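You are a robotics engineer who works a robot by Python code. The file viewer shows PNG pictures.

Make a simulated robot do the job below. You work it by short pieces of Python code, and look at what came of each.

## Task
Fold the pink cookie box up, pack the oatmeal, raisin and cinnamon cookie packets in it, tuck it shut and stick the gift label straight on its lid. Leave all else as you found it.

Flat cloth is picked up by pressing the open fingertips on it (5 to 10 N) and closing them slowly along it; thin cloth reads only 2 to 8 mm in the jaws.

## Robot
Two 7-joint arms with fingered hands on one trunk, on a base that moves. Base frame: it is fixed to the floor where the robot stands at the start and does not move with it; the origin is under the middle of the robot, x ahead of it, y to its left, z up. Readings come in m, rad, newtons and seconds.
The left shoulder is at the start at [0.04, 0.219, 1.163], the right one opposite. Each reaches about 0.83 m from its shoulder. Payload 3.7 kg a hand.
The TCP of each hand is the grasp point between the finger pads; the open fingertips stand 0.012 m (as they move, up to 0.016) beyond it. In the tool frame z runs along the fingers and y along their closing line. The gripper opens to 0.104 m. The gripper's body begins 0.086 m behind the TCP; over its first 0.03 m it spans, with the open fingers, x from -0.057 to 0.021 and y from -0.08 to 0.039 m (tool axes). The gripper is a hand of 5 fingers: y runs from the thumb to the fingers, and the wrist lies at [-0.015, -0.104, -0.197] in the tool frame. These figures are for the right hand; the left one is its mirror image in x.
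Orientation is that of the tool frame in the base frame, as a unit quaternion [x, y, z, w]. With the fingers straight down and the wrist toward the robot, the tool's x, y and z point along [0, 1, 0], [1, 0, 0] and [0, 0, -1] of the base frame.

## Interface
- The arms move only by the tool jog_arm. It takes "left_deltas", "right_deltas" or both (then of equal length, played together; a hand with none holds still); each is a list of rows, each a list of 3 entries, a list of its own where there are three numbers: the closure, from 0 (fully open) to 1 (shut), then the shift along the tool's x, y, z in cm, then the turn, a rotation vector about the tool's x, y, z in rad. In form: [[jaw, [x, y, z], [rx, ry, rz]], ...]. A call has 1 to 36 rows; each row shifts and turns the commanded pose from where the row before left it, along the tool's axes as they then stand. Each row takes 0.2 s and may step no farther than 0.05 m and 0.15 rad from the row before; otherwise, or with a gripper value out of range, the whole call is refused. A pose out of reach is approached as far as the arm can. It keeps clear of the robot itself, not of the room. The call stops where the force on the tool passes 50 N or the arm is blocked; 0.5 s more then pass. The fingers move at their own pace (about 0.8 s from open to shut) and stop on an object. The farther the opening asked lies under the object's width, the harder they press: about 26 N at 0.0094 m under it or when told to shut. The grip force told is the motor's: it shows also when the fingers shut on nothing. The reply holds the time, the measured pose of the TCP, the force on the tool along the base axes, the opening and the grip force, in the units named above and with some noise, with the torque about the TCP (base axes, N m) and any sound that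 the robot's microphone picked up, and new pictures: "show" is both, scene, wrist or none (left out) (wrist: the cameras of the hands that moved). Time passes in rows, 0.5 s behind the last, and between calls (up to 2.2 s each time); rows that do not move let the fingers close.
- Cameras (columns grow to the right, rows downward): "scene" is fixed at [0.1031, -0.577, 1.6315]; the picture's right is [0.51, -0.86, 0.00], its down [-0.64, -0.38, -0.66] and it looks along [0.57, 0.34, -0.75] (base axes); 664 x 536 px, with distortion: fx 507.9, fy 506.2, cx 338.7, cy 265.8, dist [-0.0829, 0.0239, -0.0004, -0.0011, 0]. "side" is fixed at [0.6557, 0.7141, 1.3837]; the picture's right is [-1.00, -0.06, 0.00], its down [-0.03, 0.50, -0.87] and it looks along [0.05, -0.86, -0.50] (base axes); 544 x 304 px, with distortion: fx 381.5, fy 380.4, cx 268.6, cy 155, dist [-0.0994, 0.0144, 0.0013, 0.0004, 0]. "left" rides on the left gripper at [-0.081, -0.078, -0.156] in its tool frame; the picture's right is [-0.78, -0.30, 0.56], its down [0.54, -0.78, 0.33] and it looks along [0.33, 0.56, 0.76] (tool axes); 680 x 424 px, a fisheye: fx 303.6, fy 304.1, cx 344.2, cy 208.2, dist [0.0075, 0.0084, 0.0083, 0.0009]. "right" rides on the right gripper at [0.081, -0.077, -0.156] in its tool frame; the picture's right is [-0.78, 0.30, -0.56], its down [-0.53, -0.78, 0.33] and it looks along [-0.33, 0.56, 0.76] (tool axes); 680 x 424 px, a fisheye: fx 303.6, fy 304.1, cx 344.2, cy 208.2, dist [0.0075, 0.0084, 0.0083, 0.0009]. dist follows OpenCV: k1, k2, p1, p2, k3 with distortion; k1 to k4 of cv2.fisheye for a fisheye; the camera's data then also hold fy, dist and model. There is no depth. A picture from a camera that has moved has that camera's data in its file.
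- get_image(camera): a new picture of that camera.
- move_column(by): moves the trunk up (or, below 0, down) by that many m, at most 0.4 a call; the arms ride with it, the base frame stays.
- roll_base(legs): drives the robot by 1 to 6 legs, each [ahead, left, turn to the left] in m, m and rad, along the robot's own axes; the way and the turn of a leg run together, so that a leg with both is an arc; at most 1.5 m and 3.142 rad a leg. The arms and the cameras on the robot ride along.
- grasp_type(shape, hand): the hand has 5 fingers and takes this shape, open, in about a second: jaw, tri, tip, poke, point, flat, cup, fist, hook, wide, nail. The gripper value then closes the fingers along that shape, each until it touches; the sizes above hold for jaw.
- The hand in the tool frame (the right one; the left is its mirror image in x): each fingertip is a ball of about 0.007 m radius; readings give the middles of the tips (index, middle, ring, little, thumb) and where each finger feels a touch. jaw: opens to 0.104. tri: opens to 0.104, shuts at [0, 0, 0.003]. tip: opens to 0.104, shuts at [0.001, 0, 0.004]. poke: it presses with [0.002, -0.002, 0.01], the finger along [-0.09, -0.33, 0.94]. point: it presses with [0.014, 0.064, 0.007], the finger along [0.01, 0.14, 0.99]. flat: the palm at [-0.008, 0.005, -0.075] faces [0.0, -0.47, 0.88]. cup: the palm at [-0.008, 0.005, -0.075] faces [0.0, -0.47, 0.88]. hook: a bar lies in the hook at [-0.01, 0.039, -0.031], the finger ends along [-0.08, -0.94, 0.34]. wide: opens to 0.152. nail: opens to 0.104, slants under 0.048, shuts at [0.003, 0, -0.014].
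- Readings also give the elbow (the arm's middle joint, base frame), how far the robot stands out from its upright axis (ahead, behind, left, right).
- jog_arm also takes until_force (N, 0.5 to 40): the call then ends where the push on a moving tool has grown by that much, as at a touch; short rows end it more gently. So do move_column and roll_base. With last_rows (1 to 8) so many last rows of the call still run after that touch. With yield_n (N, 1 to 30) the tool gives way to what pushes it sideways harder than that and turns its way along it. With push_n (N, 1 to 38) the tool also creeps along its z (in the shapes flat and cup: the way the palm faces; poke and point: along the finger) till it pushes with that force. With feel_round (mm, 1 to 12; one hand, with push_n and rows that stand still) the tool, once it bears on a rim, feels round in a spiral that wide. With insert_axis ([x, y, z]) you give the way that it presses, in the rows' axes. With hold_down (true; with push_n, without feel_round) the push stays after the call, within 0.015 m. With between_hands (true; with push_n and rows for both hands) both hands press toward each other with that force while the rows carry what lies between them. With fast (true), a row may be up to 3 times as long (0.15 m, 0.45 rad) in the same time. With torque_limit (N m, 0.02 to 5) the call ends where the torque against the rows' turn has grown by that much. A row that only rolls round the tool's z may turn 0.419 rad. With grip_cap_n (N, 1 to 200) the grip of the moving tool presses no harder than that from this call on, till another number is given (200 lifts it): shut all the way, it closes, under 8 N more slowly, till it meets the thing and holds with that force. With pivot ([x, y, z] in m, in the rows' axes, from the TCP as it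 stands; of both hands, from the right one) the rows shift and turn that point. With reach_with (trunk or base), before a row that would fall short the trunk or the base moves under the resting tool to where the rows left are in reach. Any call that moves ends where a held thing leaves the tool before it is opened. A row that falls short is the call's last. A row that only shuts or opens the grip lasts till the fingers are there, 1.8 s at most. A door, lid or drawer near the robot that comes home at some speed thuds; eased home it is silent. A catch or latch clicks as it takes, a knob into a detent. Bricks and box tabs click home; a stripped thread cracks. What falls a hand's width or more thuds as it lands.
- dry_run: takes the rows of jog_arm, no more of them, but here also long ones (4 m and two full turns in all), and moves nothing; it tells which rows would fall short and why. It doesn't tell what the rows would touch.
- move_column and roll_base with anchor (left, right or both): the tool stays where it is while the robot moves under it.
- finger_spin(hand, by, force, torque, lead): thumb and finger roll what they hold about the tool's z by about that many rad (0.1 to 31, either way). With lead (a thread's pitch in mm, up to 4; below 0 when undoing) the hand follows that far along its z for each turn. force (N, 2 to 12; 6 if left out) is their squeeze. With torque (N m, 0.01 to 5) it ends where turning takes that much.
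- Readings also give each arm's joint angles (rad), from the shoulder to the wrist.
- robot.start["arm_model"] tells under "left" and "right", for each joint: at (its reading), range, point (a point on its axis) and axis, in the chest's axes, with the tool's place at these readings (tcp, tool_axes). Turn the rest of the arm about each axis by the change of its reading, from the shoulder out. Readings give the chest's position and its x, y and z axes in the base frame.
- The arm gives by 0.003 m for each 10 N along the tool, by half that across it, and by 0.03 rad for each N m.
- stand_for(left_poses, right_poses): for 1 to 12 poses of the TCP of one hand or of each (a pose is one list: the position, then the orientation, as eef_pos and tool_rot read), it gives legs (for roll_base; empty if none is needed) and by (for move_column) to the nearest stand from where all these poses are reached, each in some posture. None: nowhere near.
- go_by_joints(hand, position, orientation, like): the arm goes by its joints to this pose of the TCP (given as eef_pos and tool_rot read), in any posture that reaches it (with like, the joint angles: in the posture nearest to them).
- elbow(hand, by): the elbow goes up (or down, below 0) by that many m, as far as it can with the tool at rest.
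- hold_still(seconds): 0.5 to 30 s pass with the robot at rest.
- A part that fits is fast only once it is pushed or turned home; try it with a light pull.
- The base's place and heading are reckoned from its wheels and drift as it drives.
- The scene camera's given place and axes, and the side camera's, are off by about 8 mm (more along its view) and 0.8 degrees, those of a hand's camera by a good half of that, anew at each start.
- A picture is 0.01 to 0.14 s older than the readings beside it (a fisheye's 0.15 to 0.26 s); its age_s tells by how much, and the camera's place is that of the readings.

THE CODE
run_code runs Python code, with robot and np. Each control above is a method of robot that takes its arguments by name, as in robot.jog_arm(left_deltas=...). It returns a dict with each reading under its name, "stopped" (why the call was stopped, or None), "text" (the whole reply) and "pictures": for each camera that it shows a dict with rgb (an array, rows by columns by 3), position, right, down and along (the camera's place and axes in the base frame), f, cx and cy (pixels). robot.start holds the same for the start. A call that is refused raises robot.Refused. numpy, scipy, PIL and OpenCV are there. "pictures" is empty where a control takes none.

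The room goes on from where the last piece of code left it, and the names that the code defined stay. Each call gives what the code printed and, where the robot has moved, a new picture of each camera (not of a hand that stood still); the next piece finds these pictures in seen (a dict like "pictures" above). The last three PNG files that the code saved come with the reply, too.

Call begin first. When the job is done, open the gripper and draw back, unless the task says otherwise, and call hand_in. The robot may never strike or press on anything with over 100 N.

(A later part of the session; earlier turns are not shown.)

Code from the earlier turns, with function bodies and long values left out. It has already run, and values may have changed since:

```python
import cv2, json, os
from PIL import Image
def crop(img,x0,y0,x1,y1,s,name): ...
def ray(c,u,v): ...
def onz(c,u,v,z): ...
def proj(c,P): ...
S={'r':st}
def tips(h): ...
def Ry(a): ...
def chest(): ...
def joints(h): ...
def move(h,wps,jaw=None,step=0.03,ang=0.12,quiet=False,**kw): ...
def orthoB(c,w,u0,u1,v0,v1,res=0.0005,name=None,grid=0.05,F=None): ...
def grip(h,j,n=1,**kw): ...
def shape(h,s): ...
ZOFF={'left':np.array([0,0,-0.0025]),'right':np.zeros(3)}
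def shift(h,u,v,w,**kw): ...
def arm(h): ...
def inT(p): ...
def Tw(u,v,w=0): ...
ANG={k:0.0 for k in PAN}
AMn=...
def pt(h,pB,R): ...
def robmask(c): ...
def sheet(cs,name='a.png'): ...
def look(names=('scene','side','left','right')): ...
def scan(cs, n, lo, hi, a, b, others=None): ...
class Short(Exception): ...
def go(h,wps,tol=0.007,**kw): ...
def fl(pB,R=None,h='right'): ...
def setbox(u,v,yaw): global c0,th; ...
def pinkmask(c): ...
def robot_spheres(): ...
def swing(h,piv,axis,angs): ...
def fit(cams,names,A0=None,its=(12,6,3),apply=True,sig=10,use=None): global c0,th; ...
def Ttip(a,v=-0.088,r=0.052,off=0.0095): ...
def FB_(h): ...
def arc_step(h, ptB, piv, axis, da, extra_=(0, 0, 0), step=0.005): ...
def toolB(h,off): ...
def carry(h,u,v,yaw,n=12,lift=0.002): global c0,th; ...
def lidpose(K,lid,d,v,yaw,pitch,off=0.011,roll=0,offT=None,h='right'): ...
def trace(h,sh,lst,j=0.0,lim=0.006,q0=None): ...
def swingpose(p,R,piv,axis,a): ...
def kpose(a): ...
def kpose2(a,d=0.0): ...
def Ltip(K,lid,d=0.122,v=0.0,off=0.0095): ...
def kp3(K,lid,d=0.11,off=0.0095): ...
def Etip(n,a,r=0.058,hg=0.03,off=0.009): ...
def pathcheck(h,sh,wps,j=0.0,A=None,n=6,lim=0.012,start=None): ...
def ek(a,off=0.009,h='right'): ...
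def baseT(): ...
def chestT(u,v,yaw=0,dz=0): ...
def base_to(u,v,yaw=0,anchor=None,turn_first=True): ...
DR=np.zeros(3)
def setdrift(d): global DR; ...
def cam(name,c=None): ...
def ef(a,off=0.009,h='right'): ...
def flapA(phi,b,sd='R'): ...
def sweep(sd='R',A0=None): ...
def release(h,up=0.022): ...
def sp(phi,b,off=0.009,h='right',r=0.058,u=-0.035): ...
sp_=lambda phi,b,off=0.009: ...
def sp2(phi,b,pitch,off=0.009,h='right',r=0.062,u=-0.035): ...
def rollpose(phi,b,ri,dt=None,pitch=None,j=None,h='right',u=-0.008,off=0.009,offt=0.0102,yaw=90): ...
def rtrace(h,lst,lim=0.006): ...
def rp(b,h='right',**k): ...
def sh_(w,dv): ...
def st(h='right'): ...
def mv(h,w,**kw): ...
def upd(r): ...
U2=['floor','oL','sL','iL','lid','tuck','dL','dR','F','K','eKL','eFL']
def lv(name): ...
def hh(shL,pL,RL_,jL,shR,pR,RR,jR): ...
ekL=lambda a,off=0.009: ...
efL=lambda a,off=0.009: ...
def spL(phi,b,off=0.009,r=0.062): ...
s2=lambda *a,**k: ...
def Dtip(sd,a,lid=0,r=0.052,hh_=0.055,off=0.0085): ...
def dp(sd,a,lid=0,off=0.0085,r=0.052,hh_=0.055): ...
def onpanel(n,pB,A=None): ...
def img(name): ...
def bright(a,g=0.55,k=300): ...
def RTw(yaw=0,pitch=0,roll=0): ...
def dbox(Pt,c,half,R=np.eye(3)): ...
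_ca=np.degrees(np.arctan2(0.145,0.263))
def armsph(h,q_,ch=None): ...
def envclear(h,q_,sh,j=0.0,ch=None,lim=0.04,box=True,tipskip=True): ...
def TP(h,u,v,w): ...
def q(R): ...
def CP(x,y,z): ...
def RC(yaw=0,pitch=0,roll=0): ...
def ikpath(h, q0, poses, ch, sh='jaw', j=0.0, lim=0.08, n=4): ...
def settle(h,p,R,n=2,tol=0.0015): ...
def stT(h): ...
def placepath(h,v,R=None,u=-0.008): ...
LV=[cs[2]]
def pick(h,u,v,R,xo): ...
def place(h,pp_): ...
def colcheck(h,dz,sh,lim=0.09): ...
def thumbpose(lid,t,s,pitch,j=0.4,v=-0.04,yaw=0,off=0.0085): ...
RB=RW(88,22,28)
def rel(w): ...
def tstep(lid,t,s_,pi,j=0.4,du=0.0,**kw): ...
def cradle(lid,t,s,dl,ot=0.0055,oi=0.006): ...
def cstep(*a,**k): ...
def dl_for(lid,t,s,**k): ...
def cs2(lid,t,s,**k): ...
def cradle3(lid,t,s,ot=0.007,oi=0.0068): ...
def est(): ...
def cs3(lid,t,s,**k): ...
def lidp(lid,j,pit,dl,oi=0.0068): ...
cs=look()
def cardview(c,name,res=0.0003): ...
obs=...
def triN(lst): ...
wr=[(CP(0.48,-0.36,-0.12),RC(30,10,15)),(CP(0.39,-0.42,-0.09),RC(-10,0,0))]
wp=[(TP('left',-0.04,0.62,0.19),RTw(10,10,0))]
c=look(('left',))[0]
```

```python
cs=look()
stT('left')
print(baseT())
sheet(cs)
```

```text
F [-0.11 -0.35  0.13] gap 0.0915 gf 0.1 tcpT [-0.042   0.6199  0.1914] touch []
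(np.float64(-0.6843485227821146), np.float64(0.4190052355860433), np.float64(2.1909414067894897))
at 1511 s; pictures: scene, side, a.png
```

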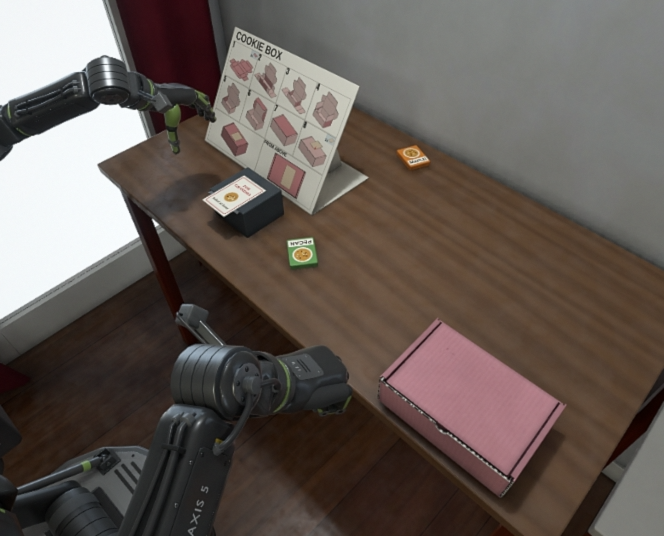

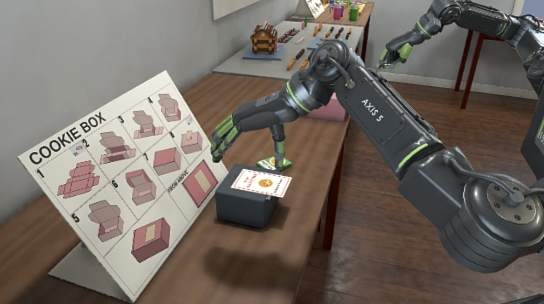

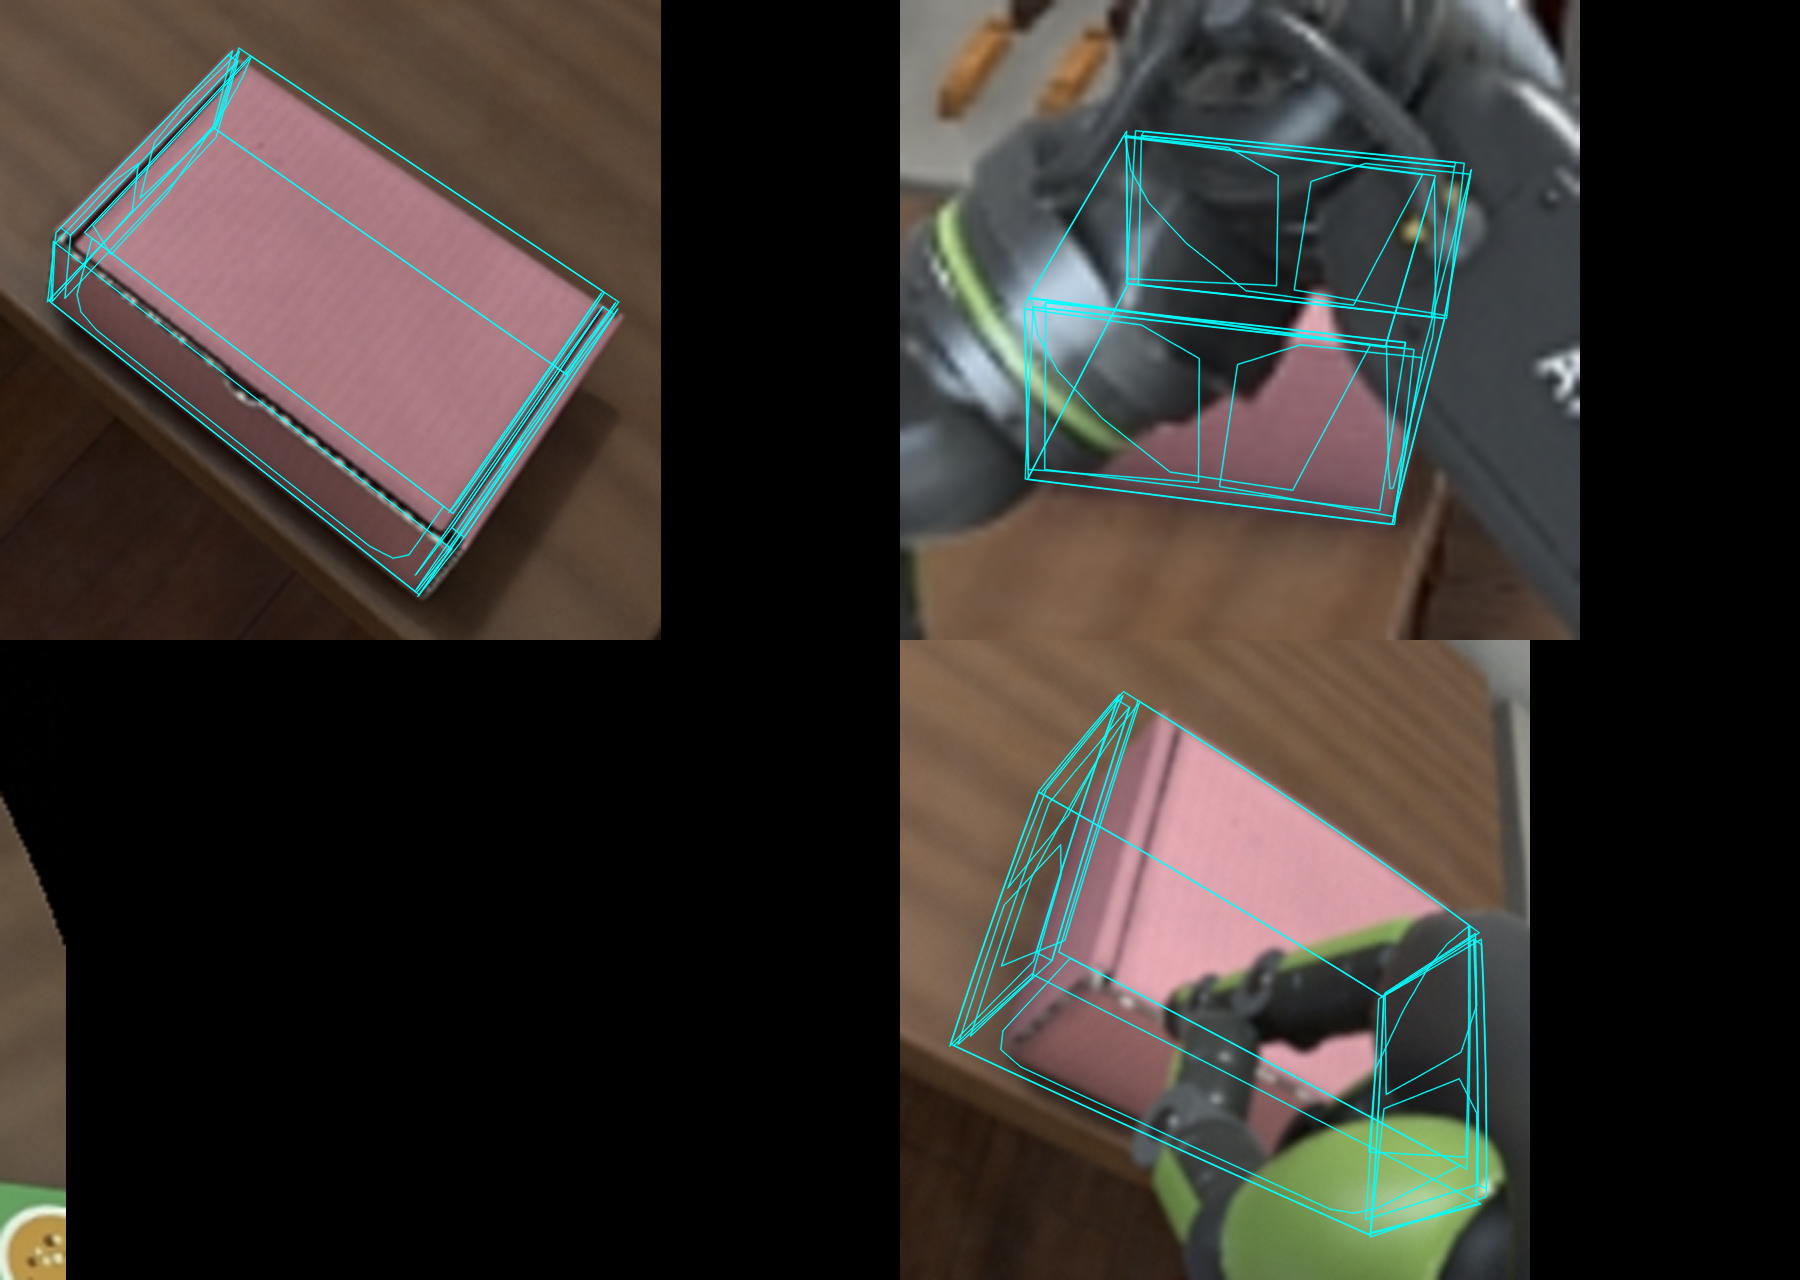

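```python
CV2=cs[2]
Image.fromarray(cv2.resize(cs[2]['rgb'],None,fx=2,fy=2,interpolation=cv2.INTER_CUBIC)).save('a.png')
crop(cs[1]['rgb'],200,140,320,240,8,'b.png')
crop(cs[0]['rgb'],190,150,300,250,8,'c.png')
```

```text
at 1511 s; pictures: a.png, b.png, c.png
```

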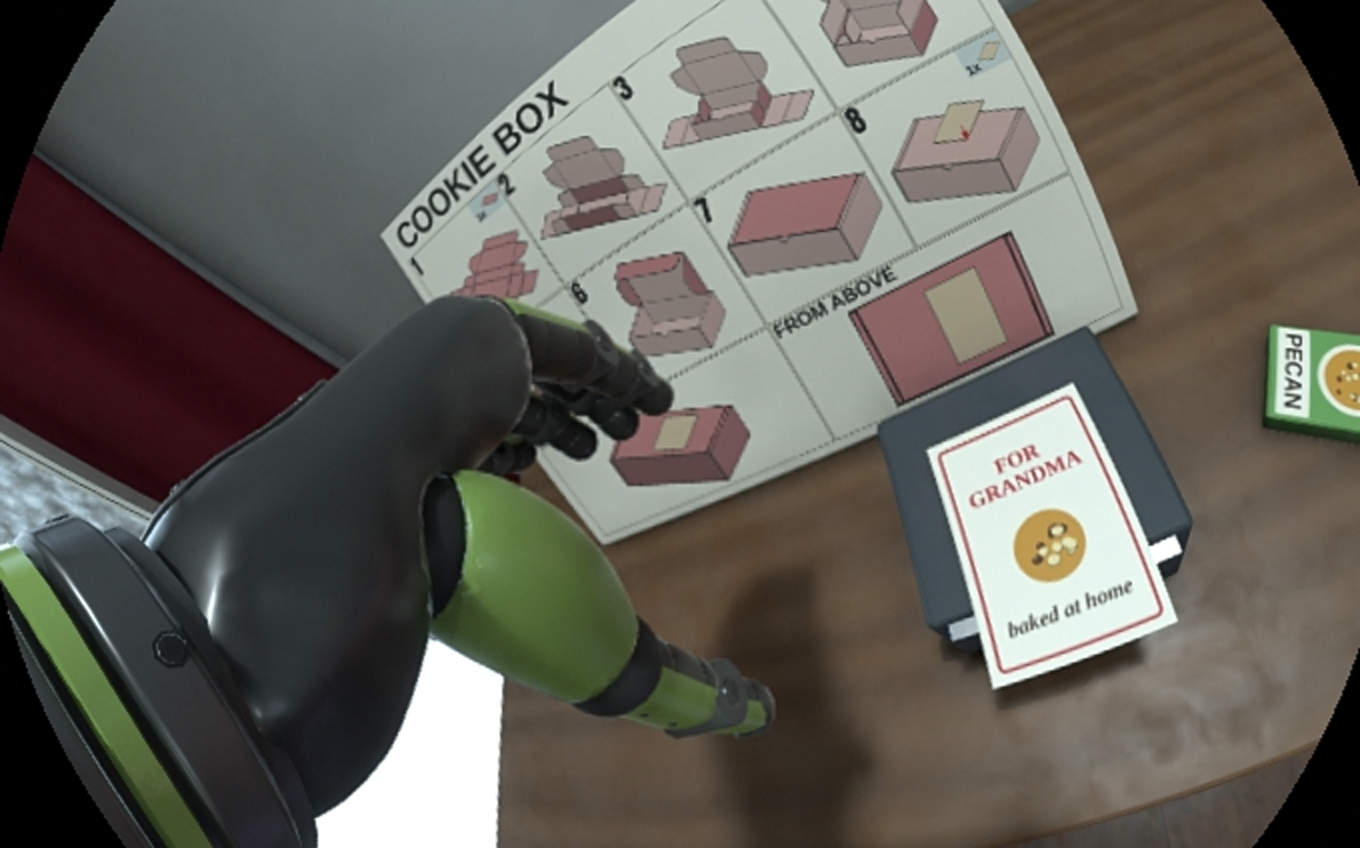

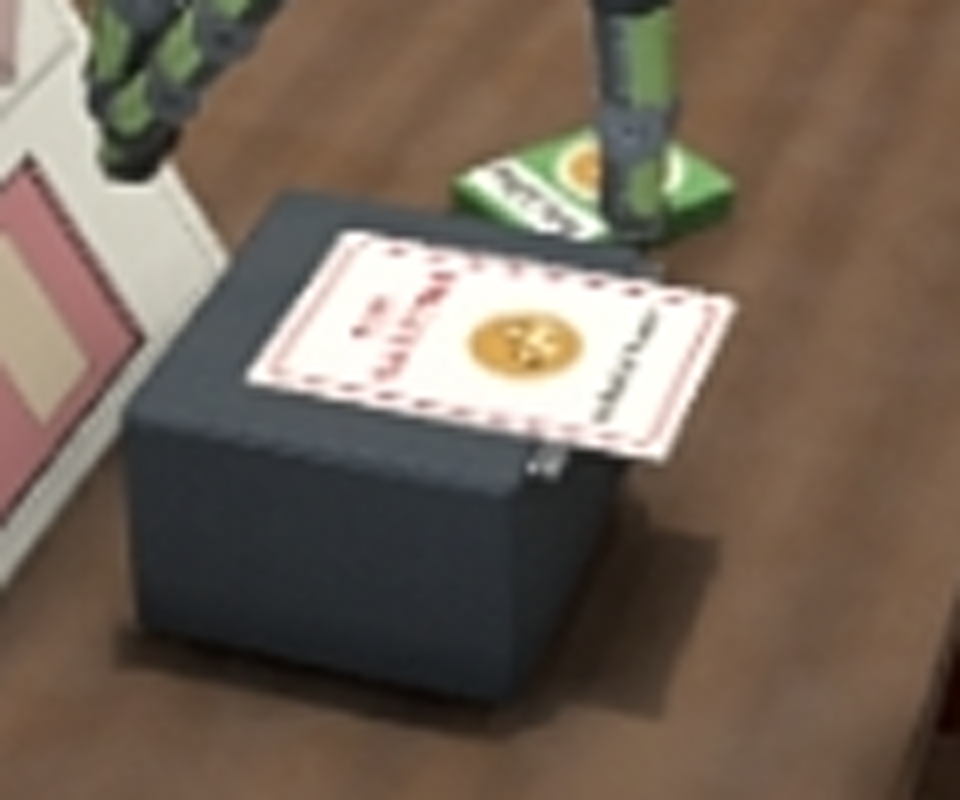

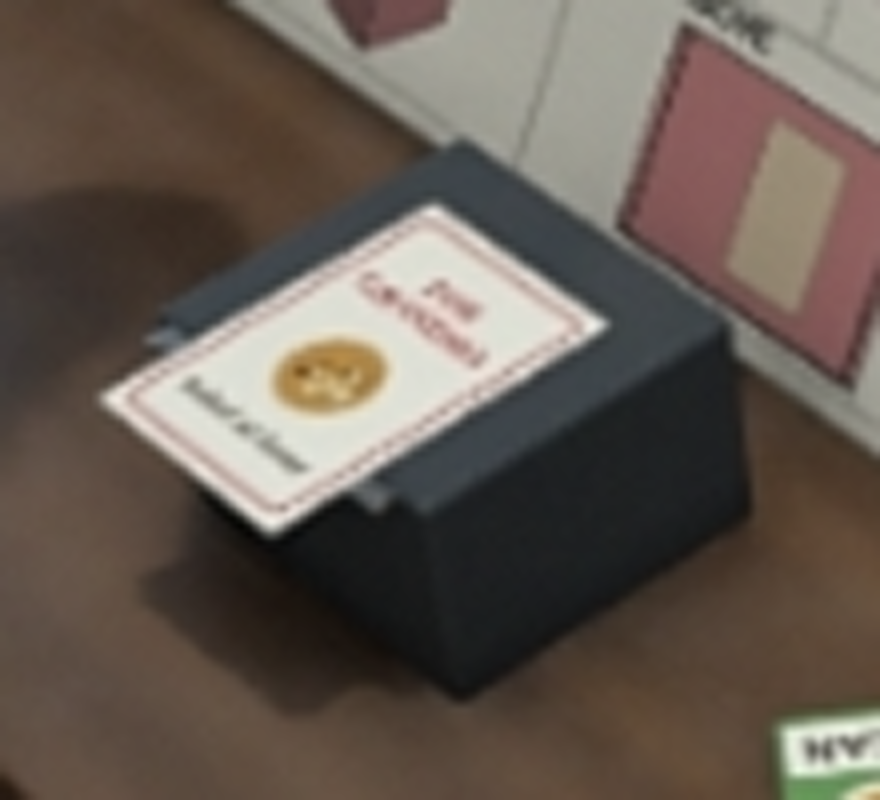

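```python
Lc={'FL':(463.2,224.2),'FR':(536.2,191.2),'NR':(588.2,310.2),'NL':(496.2,343.2)}
Sd={'FL':(230.3,187.1),'FR':(242.6,168.2),'NR':(292.1,177.2),'NL':(282.3,197.2)}
Sc={'FL':(243.8,174.9),'FR':(265.9,189.9),'NR':(223.7,216.7),'NL':(201.8,199.7)}
for k in Lc:
    X_,e_=triN([(cs[0],*Sc[k]),(cs[1],*Sd[k])]); X2,e2=triN([(cs[0],*Sc[k]),(cs[1],*Sd[k]),(cs[2],*Lc[k])])
    print(k,inT(X_).round(4),e_,inT(X2).round(4),e2, [inT(onz(cs[2],*Lc[k],Tw(0,0,w_)[2])).round(4) for w_ in (0.066,0.072)])
print(ZOFF)
poses_=[(TP('left',-0.14,0.58,0.20),RTw(5,35,0)),(TP('left',-0.17,0.53,0.14),RTw(0,60,0)),(TP('left',-0.15,0.53,0.07),RTw(0,73,0)),(TP('left',-0.083,0.53,0.07),RTw(0,73,0))]
for r_ in ikpath('left',joints('left'),poses_,chest(),'jaw',0.7,0.06): print(r_)
print(joints('left').round(2), AMn['left'][5].round(2).tolist())
```

```text
FL [0.0147 0.5815 0.0733] [[-0.2, 0.3], [-0.3, -0.2]] [0.0175 0.5716 0.0735] [[3.5, 1.5], [0.2, -3.1], [-7.5, 9.7]] [array([0.0284, 0.5629, 0.066 ]), array([0.0248, 0.5621, 0.072 ])]
FR [0.0153 0.5052 0.0738] [[-0.1, 0.1], [-0.1, -0.1]] [0.0165 0.4961 0.0759] [[2.9, 1.0], [0.8, -3.0], [-6.9, 9.0]] [array([0.0277, 0.4848, 0.066 ]), array([0.0241, 0.4858, 0.072 ])]
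NR [-0.1003  0.5042  0.0725] [[-0.3, 0.3], [-0.3, -0.2]] [-0.0974  0.4957  0.0733] [[3.3, 1.2], [-0.6, -2.8], [-7.3, 12.6]] [array([-0.0897,  0.486 ,  0.066 ]), array([-0.0905,  0.487 ,  0.072 ])]
NL [-0.0999  0.5817  0.0726] [[-0.1, 0.1], [-0.1, -0.1]] [-0.0963  0.5721  0.0712] [[4.0, 1.8], [-0.5, -2.5], [-8.9, 11.5]] [array([-0.0886,  0.5638,  0.066 ]), array([-0.0895,  0.5629,  0.072 ])]
{'left': array([ 0.0112,  0.0033, -0.0025]), 'right': array([0.0112, 0.0033, 0.    ])}
(0.0001, array([ 1.38,  0.75, -1.25,  2.13,  0.32, -1.49,  1.3 ]), {})
(0.0001, array([ 1.09,  0.7 , -1.53,  2.2 , -0.58, -1.46,  1.59]), {})
(0.0, array([ 0.93,  0.62, -1.65,  1.87, -1.06, -1.43,  1.9 ]), {'label': ('m2', 34), 'table': ('t0', 53)})
(0.0, array([ 1.  ,  0.53, -1.62,  1.63, -1.  , -1.29,  2.  ]), {'disp': ('r2', 3), 'label': ('r2', -1), 'table': ('t0', 39)})
[ 1.52  0.54 -1.18  1.41  0.8  -1.42  0.9 ] [[-1.15, 2.97], [-0.4, 2.57], [-2.57, 2.57], [0.03, 2.51], [-2.86, 2.86], [-2.01, 2.01], [-3.0, 3.0]]
at 1511 s; pictures: none, as the robot has not moved
```

```python
go('left',[(TP('left',-0.14,0.58,0.20),RTw(5,35,0))],step=0.03)
shape('left','tri')
go('left',[(TP('left',-0.17,0.53,0.15),RTw(0,60,0))],step=0.03,jaw=0.6)
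stT('left'); print(np.round(tips('left'),4))
CV3=look(('left',))[0]
go('left',[(TP('left',-0.14,0.525,0.075),RTw(0,73,0))],step=0.02,jaw=0.6)
stT('left'); print(S['r']['text'])
cs=look()
Image.fromarray(cv2.resize(CV3['rgb'],None,fx=2,fy=2,interpolation=cv2.INTER_CUBIC)).save('a.png')
Image.fromarray(cv2.resize(cs[2]['rgb'],None,fx=2,fy=2,interpolation=cv2.INTER_CUBIC)).save('b.png')
```

```text
F [-0.16  0.18  0.08] gap 0.0407 gf 0.0 tcpT [-0.1707  0.5304  0.151 ] touch []
[[0.6014 0.0535 1.0147]
 [0.6053 0.0705 1.0158]
 [0.5422 0.1025 1.0157]
 [0.5389 0.1144 1.018 ]
 [0.5754 0.0693 0.9686]]
F [-0.15  0.22  0.17] gap 0.0409 gf 0.1 tcpT [-0.1417  0.5229  0.0734] touch []
clock: 1518.1
left_eef_pos: [0.6125, 0.0522, 0.9164]
left_tool_rot: [0.632, 0.495, 0.369, 0.469]
left_contact_force: [0.0, 0.3, 0.2]
left_mean force: [-0.1, 0.25, 0.17]
left_moment: [-0.04, 0.02, 0.07]
left_finger_gap: 0.0409
left_gripper_force: 0.1
left_shape: tri
left_fingertips: [[-0.0095, 0.0285, 0.0038], [0.0086, 0.0277, 0.0043], [0.0249, -0.0067, -0.0556], [0.0358, -0.0082, -0.0614], [0.0001, -0.0293, 0.0029]]
left_joint angles: [0.953, 0.602, -1.651, 1.855, -1.037, -1.422, 1.894]
left_elbow: [0.3824, 0.4018, 0.956]
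right_eef_pos: [0.3506, -0.4099, 1.0249]
right_tool_rot: [0.827, 0.562, 0.003, 0.001]
right_contact_force: [0.5, 0.5, 0.1]
right_mean force: [-0.09, -0.33, -0.08]
right_moment: [-0.01, 0.01, 0.02]
right_finger_gap: 0.0
right_gripper_force: 0.2
right_shape: point
right_fingertips: [[0.0128, 0.0594, 0.0031], [-0.0101, -0.0071, -0.0584], [-0.0249, -0.0105, -0.0624], [-0.0373, -0.0095, -0.0672], [0.0168, 0.0316, -0.0265]]
right_joint angles: [0.775, 1.733, -0.468, 2.135, 1.436, -1.258, 0.698]
right_elbow: [-0.0326, -0.4488, 1.1622]
trunk travel left (down, up): [-0.353, 0.118]
robot x, y, heading: [0.0495, 0.0766, -0.201]
stands out: [0.579, 0.372, 0.444, 0.604]
chest position: [0.0524, 0.0776, 1.1163]
chest axes: [[0.98, -0.1988, -0.0009], [0.1989, 0.98, 0.0013], [0.0006, -0.0015, 1.0]]
at 1519 s; pictures: scene, left, side, a.png, b.png
```

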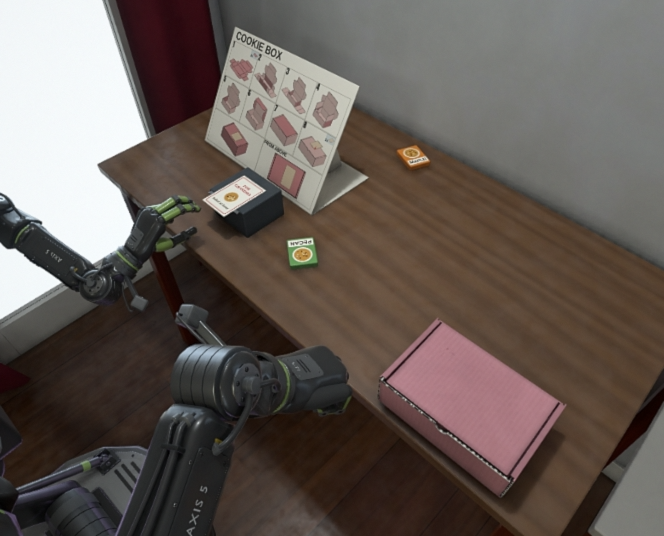

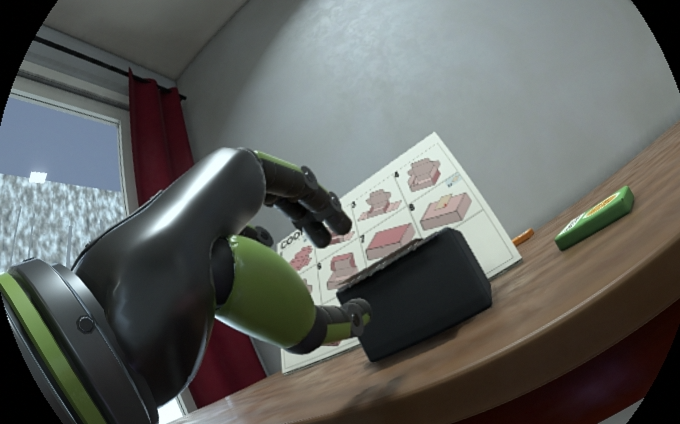

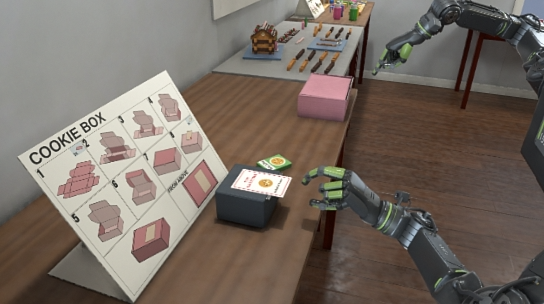

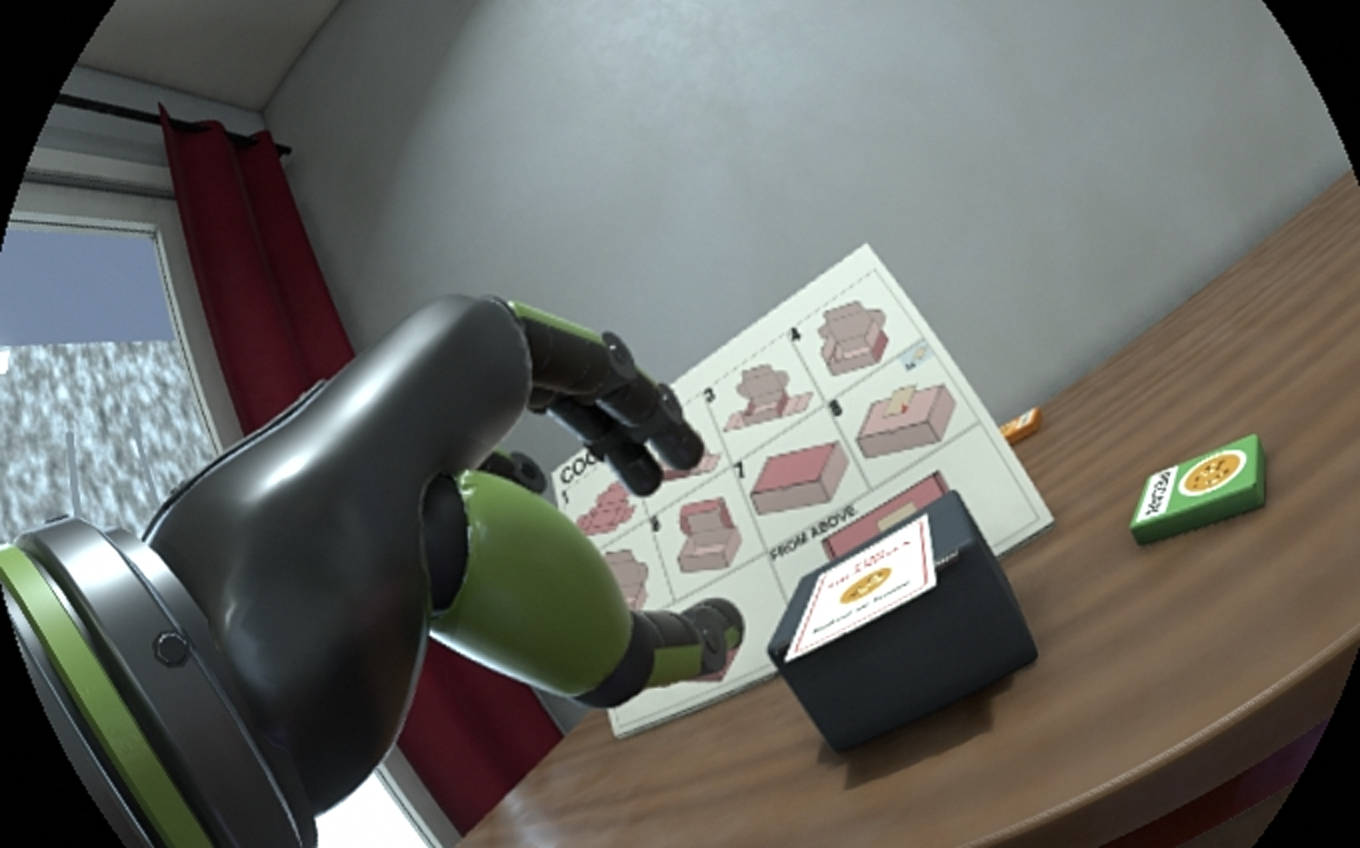

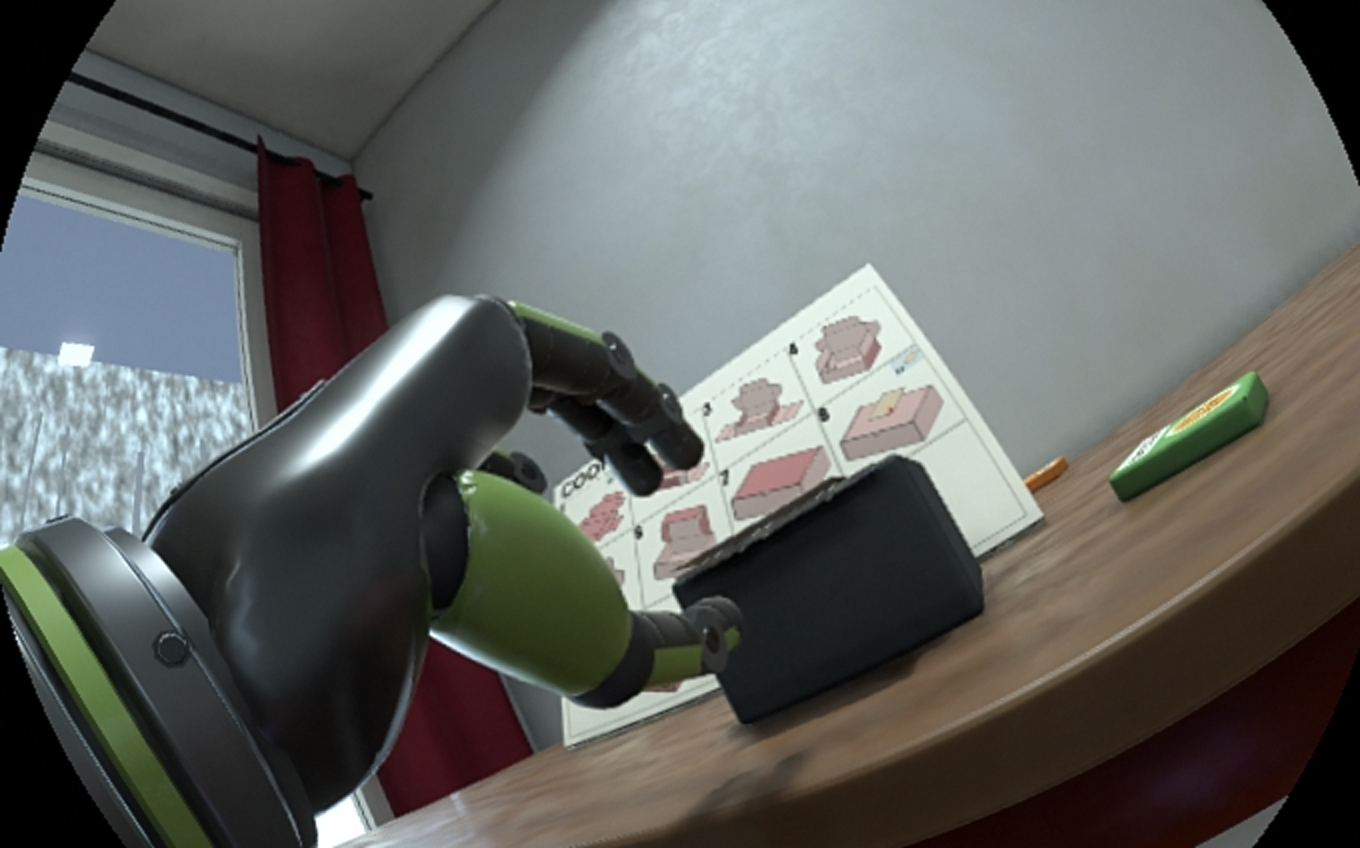

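```python
h2=lambda x,y:((x+0.5)/2-0.5,(y+0.5)/2-0.5)
obs_={'NL':[(CV2,*Lc['NL']),(CV3,*h2(786,660)),(cs[2],*h2(675,577))],'NR':[(CV2,*Lc['NR']),(CV3,*h2(937,584)),(cs[2],*h2(828,477))],'FL':[(CV2,*Lc['FL']),(CV3,*h2(822,573))],'FR':[(CV2,*Lc['FR']),(CV3,*h2(926,513))]}
for k,v_ in obs_.items():
    X_,e_=triN(v_); print(k,inT(X_).round(4),e_)
print(DR, ZOFF)
poses_=[(TP('left',-0.14,0.525,0.072),RTw(0,84,0)),(TP('left',-0.083,0.525,0.072),RTw(0,84,0)),(TP('left',-0.11,0.525,0.12),RTw(0,84,0))]
for r_ in ikpath('left',joints('left'),poses_,chest(),'tri',0.7,0.06): print(r_)
crop(cs[1]['rgb'],200,140,400,240,6,'b.png')
crop(cs[2]['rgb'],290,180,500,380,5,'c.png')
```

```text
NL [-0.0884  0.5628  0.0699] [[0.4, -1.0], [0.1, 1.5], [-0.7, -1.2]]
NR [-0.0908  0.4871  0.0716] [[-0.1, 0.5], [-1.7, 0.4], [2.2, -0.7]]
FL [0.0251 0.5609 0.0721] [[1.0, -0.8], [-0.8, 0.6]]
FR [0.024  0.4854 0.0723] [[0.4, -0.3], [-0.2, 0.3]]
[0.0112 0.0033 0.    ] {'left': array([ 0.0112,  0.0033, -0.0025]), 'right': array([0.0112, 0.0033, 0.    ])}
(0.0, array([ 0.92,  0.54, -1.69,  1.68, -1.26, -1.5 ,  2.03]), {'disp': ('m2', 57), 'label': ('m2', 29), 'table': ('t0', 37)})
(0.0, array([ 0.97,  0.46, -1.66,  1.47, -1.22, -1.4 ,  2.15]), {'disp': ('t2', 5), 'label': ('m2', 4), 'table': ('t0', 30)})
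(0.0003, array([ 1.01,  0.55, -1.63,  1.71, -1.16, -1.41,  1.99]), {'disp': ('t2', 12), 'label': ('t2', -3), 'table': ('t0', 42)})
at 1519 s; pictures: b.png, c.png
```

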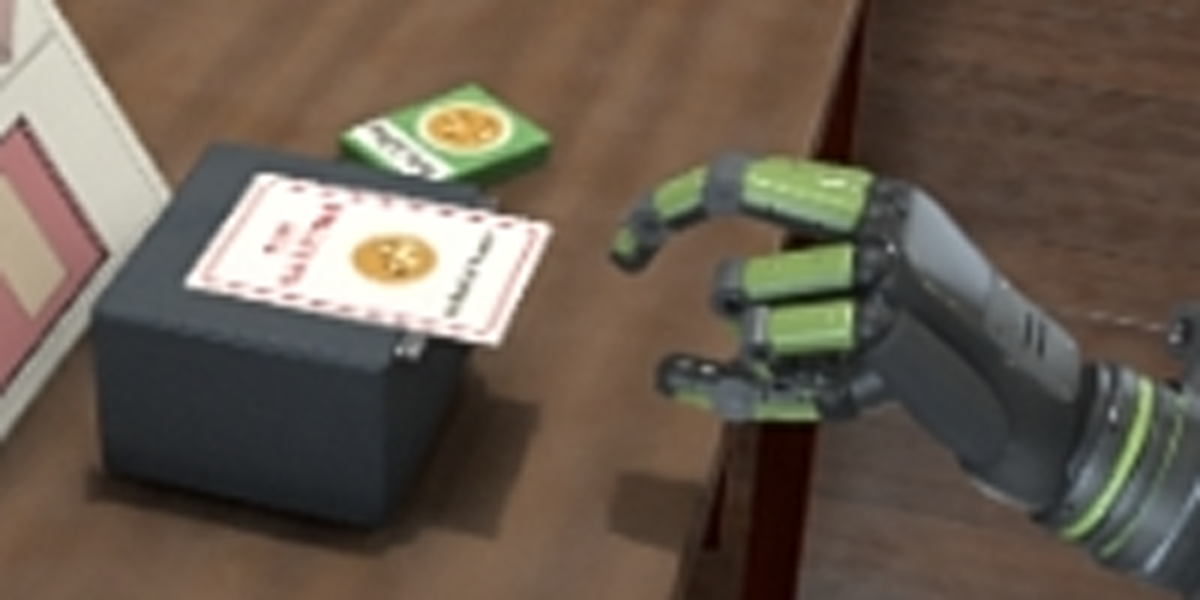

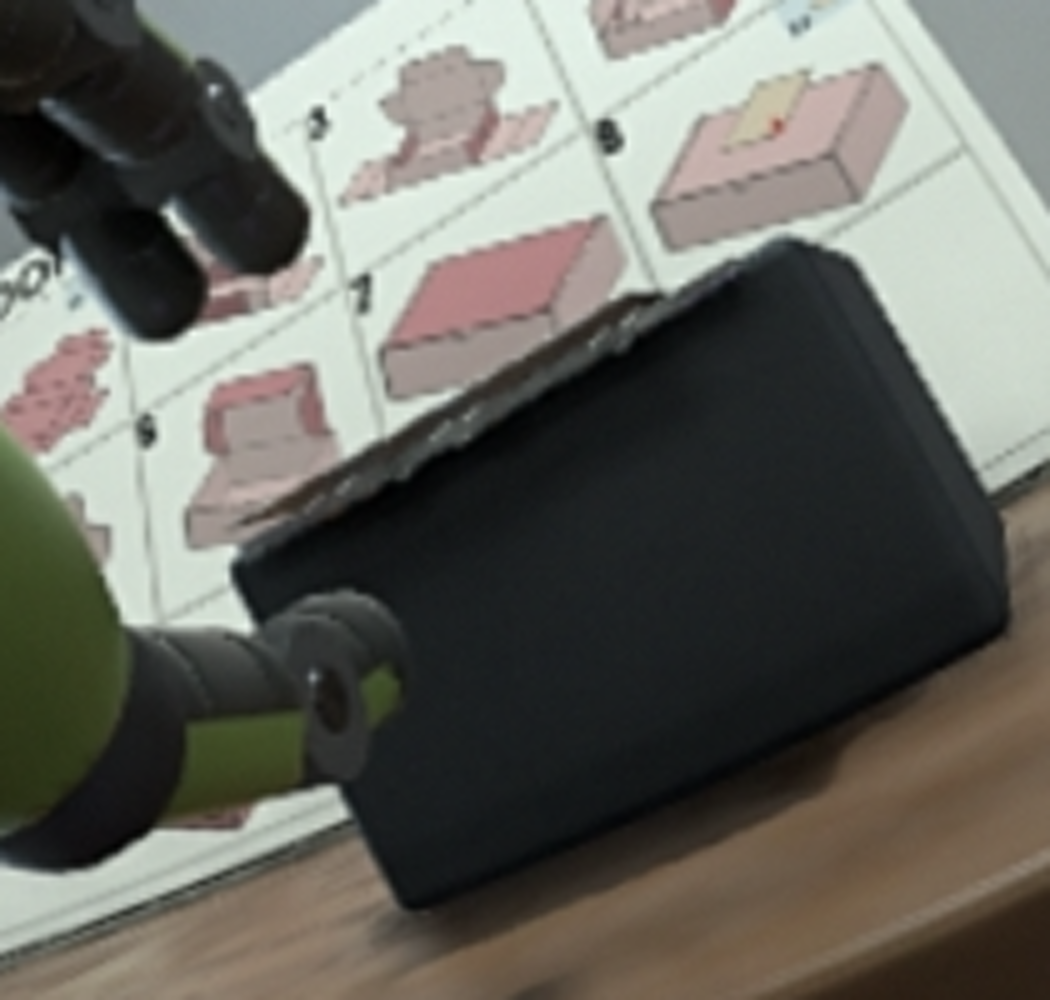

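```python
RL=RTw(-1,84,0)
go('left',[(TP('left',-0.125,0.525,0.074),RL)],step=0.015,ang=0.06,jaw=0.7)
print(settle('left',TP('left',-0.125,0.525,0.074),RL))
r=move('left',[(TP('left',-0.0815,0.525,0.074),RL)],step=0.006,until_force=2.5,quiet=True); print(r['stopped'])
print(settle('left',TP('left',-0.0815,0.525,0.074),RL,tol=0.001))
stT('left'); print(S['r']['left_fingertips']); print([inT(t_-DR).round(4) for t_ in tips('left')])
cs=look()
crop(cs[1]['rgb'],200,140,400,240,6,'b.png')
crop(cs[2]['rgb'],260,160,470,360,5,'c.png')
crop(cs[0]['rgb'],140,150,300,270,7,'a.png')
```

```text
[ 0.0006 -0.0003 -0.0004]
None
[-0.0002 -0.0001 -0.0014]
F [-0.2  -0.1  -0.04] gap 0.0312 gf 0.0 tcpT [-0.0817  0.5249  0.0726] touch []
[[-0.0087, 0.0224, 0.0038], [0.0089, 0.0232, 0.0037], [0.0249, -0.0067, -0.0556], [0.0368, -0.008, -0.0617], [0.0001, -0.0238, 0.0022]]
[array([-0.0757,  0.5161,  0.092 ]), array([-0.0754,  0.5337,  0.0928]), array([-0.1372,  0.5509,  0.0693]), array([-0.1432,  0.5629,  0.0687]), array([-0.0821,  0.5249,  0.0462])]
at 1525 s; pictures: scene, left, side, b.png, c.png, a.png
```

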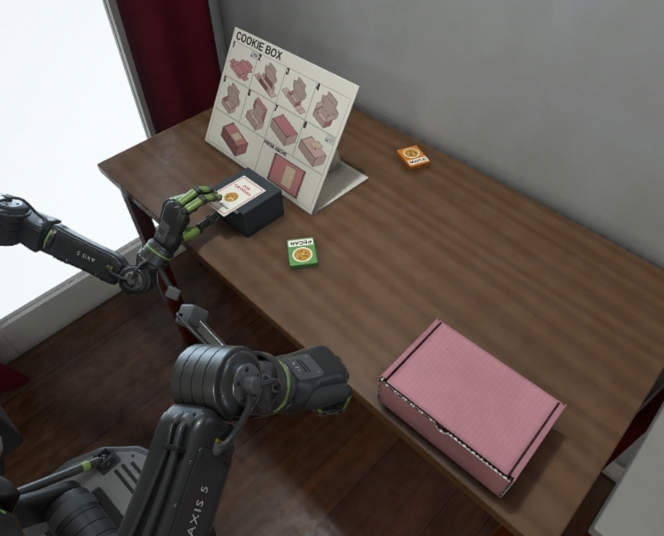

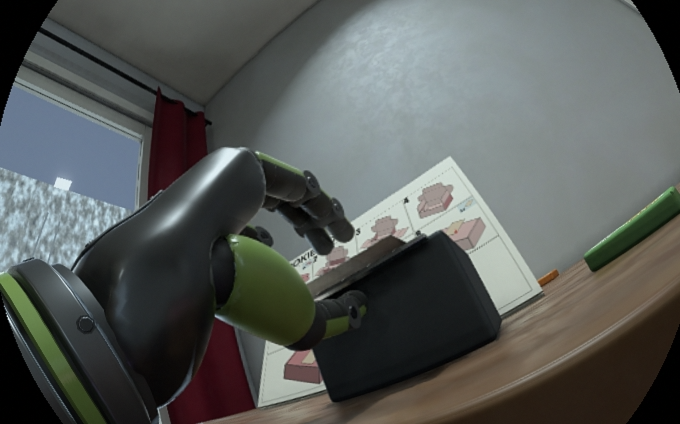

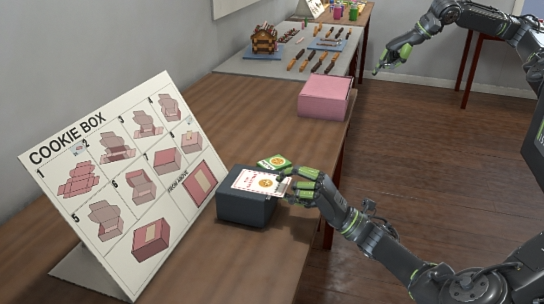

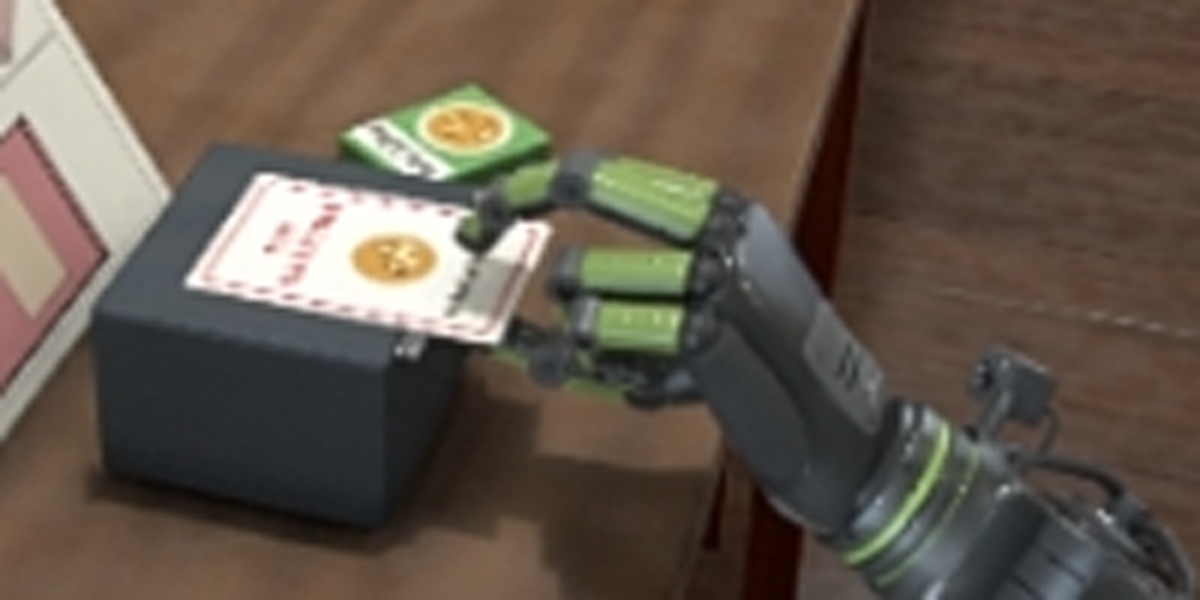

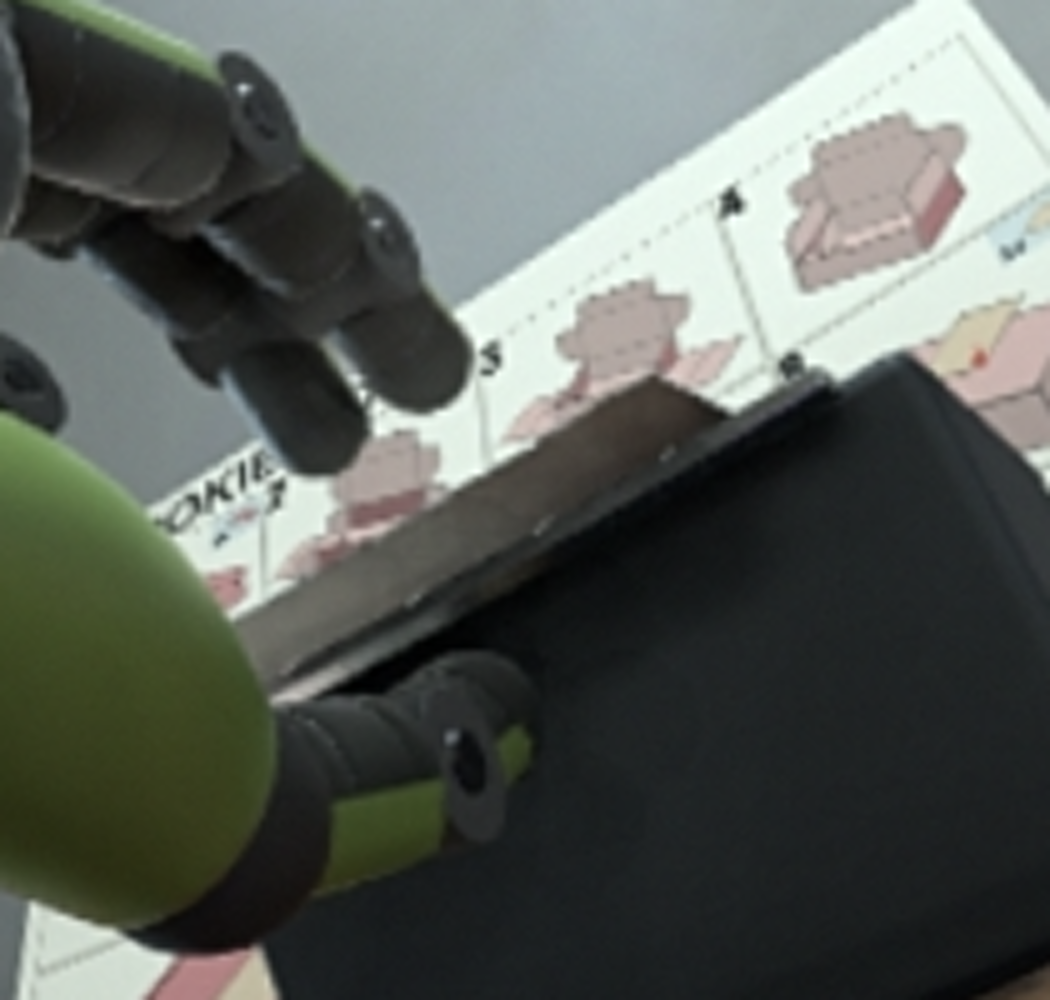

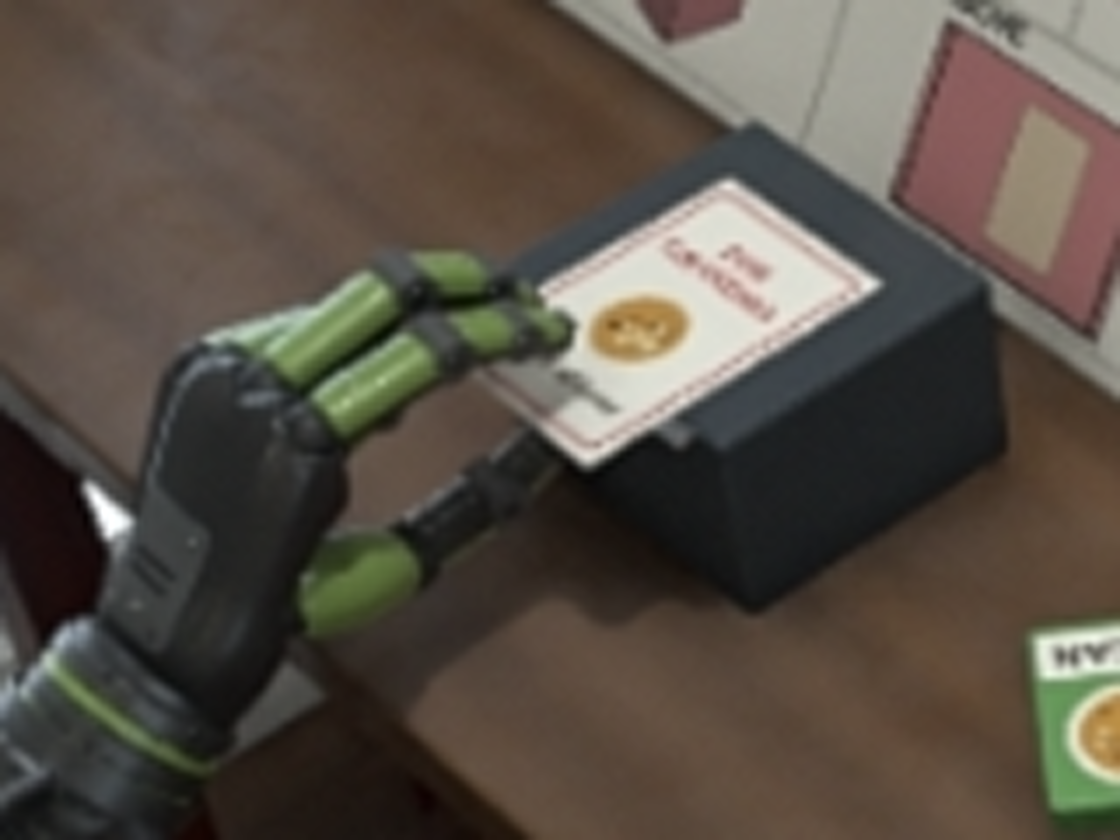

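```python
shift('left',0.001,0,0.0022,quiet=True)
grip('left',0.88,1)
stT('left'); print(S['r']['left_fingertips'])
c_a=look(('left',))[0]
grip('left',1.0,3,grip_cap_n=8)
stT('left'); print(S['r']['left_fingertips']); print(S['r'].get('left_touch'))
cs=look()
crop(cs[1]['rgb'],200,140,400,240,6,'b.png')
Image.fromarray(np.hstack([cv2.resize(c_['rgb'][160:360,260:470],None,fx=4,fy=4,interpolation=cv2.INTER_CUBIC) for c_ in (c_a,cs[2])])).save('c.png')
crop(cs[0]['rgb'],140,150,300,270,7,'a.png')
```

```text
F [0.27 0.01 0.68] gap 0.0117 gf 0.1 tcpT [-0.0803  0.525   0.0767] touch []
[[-0.0087, 0.0127, 0.0033], [0.0094, 0.013, 0.0033], [0.0249, -0.0067, -0.0556], [0.0363, -0.0074, -0.0622], [0.0004, -0.0128, 0.003]]
F [ 0.01 -0.19  0.13] gap 0.0 gf 8.0 tcpT [-0.0803  0.5251  0.0767] touch [[-0.076, 0.516, 0.078], [-0.076, 0.534, 0.077], None, None, [-0.079, 0.524, 0.077]]
[[-0.0093, 0.006, 0.0043], [0.0093, 0.0064, 0.0043], [0.0242, -0.0058, -0.064], [0.0359, -0.0057, -0.0688], [0.0002, -0.0044, 0.0028]]
[[-0.0086, 0.0021, 0.0038], [0.0085, 0.0003, 0.0043], None, None, [-0.0007, 0.0003, 0.0017]]
at 1531 s; pictures: scene, left, side, b.png, c.png, a.png
```

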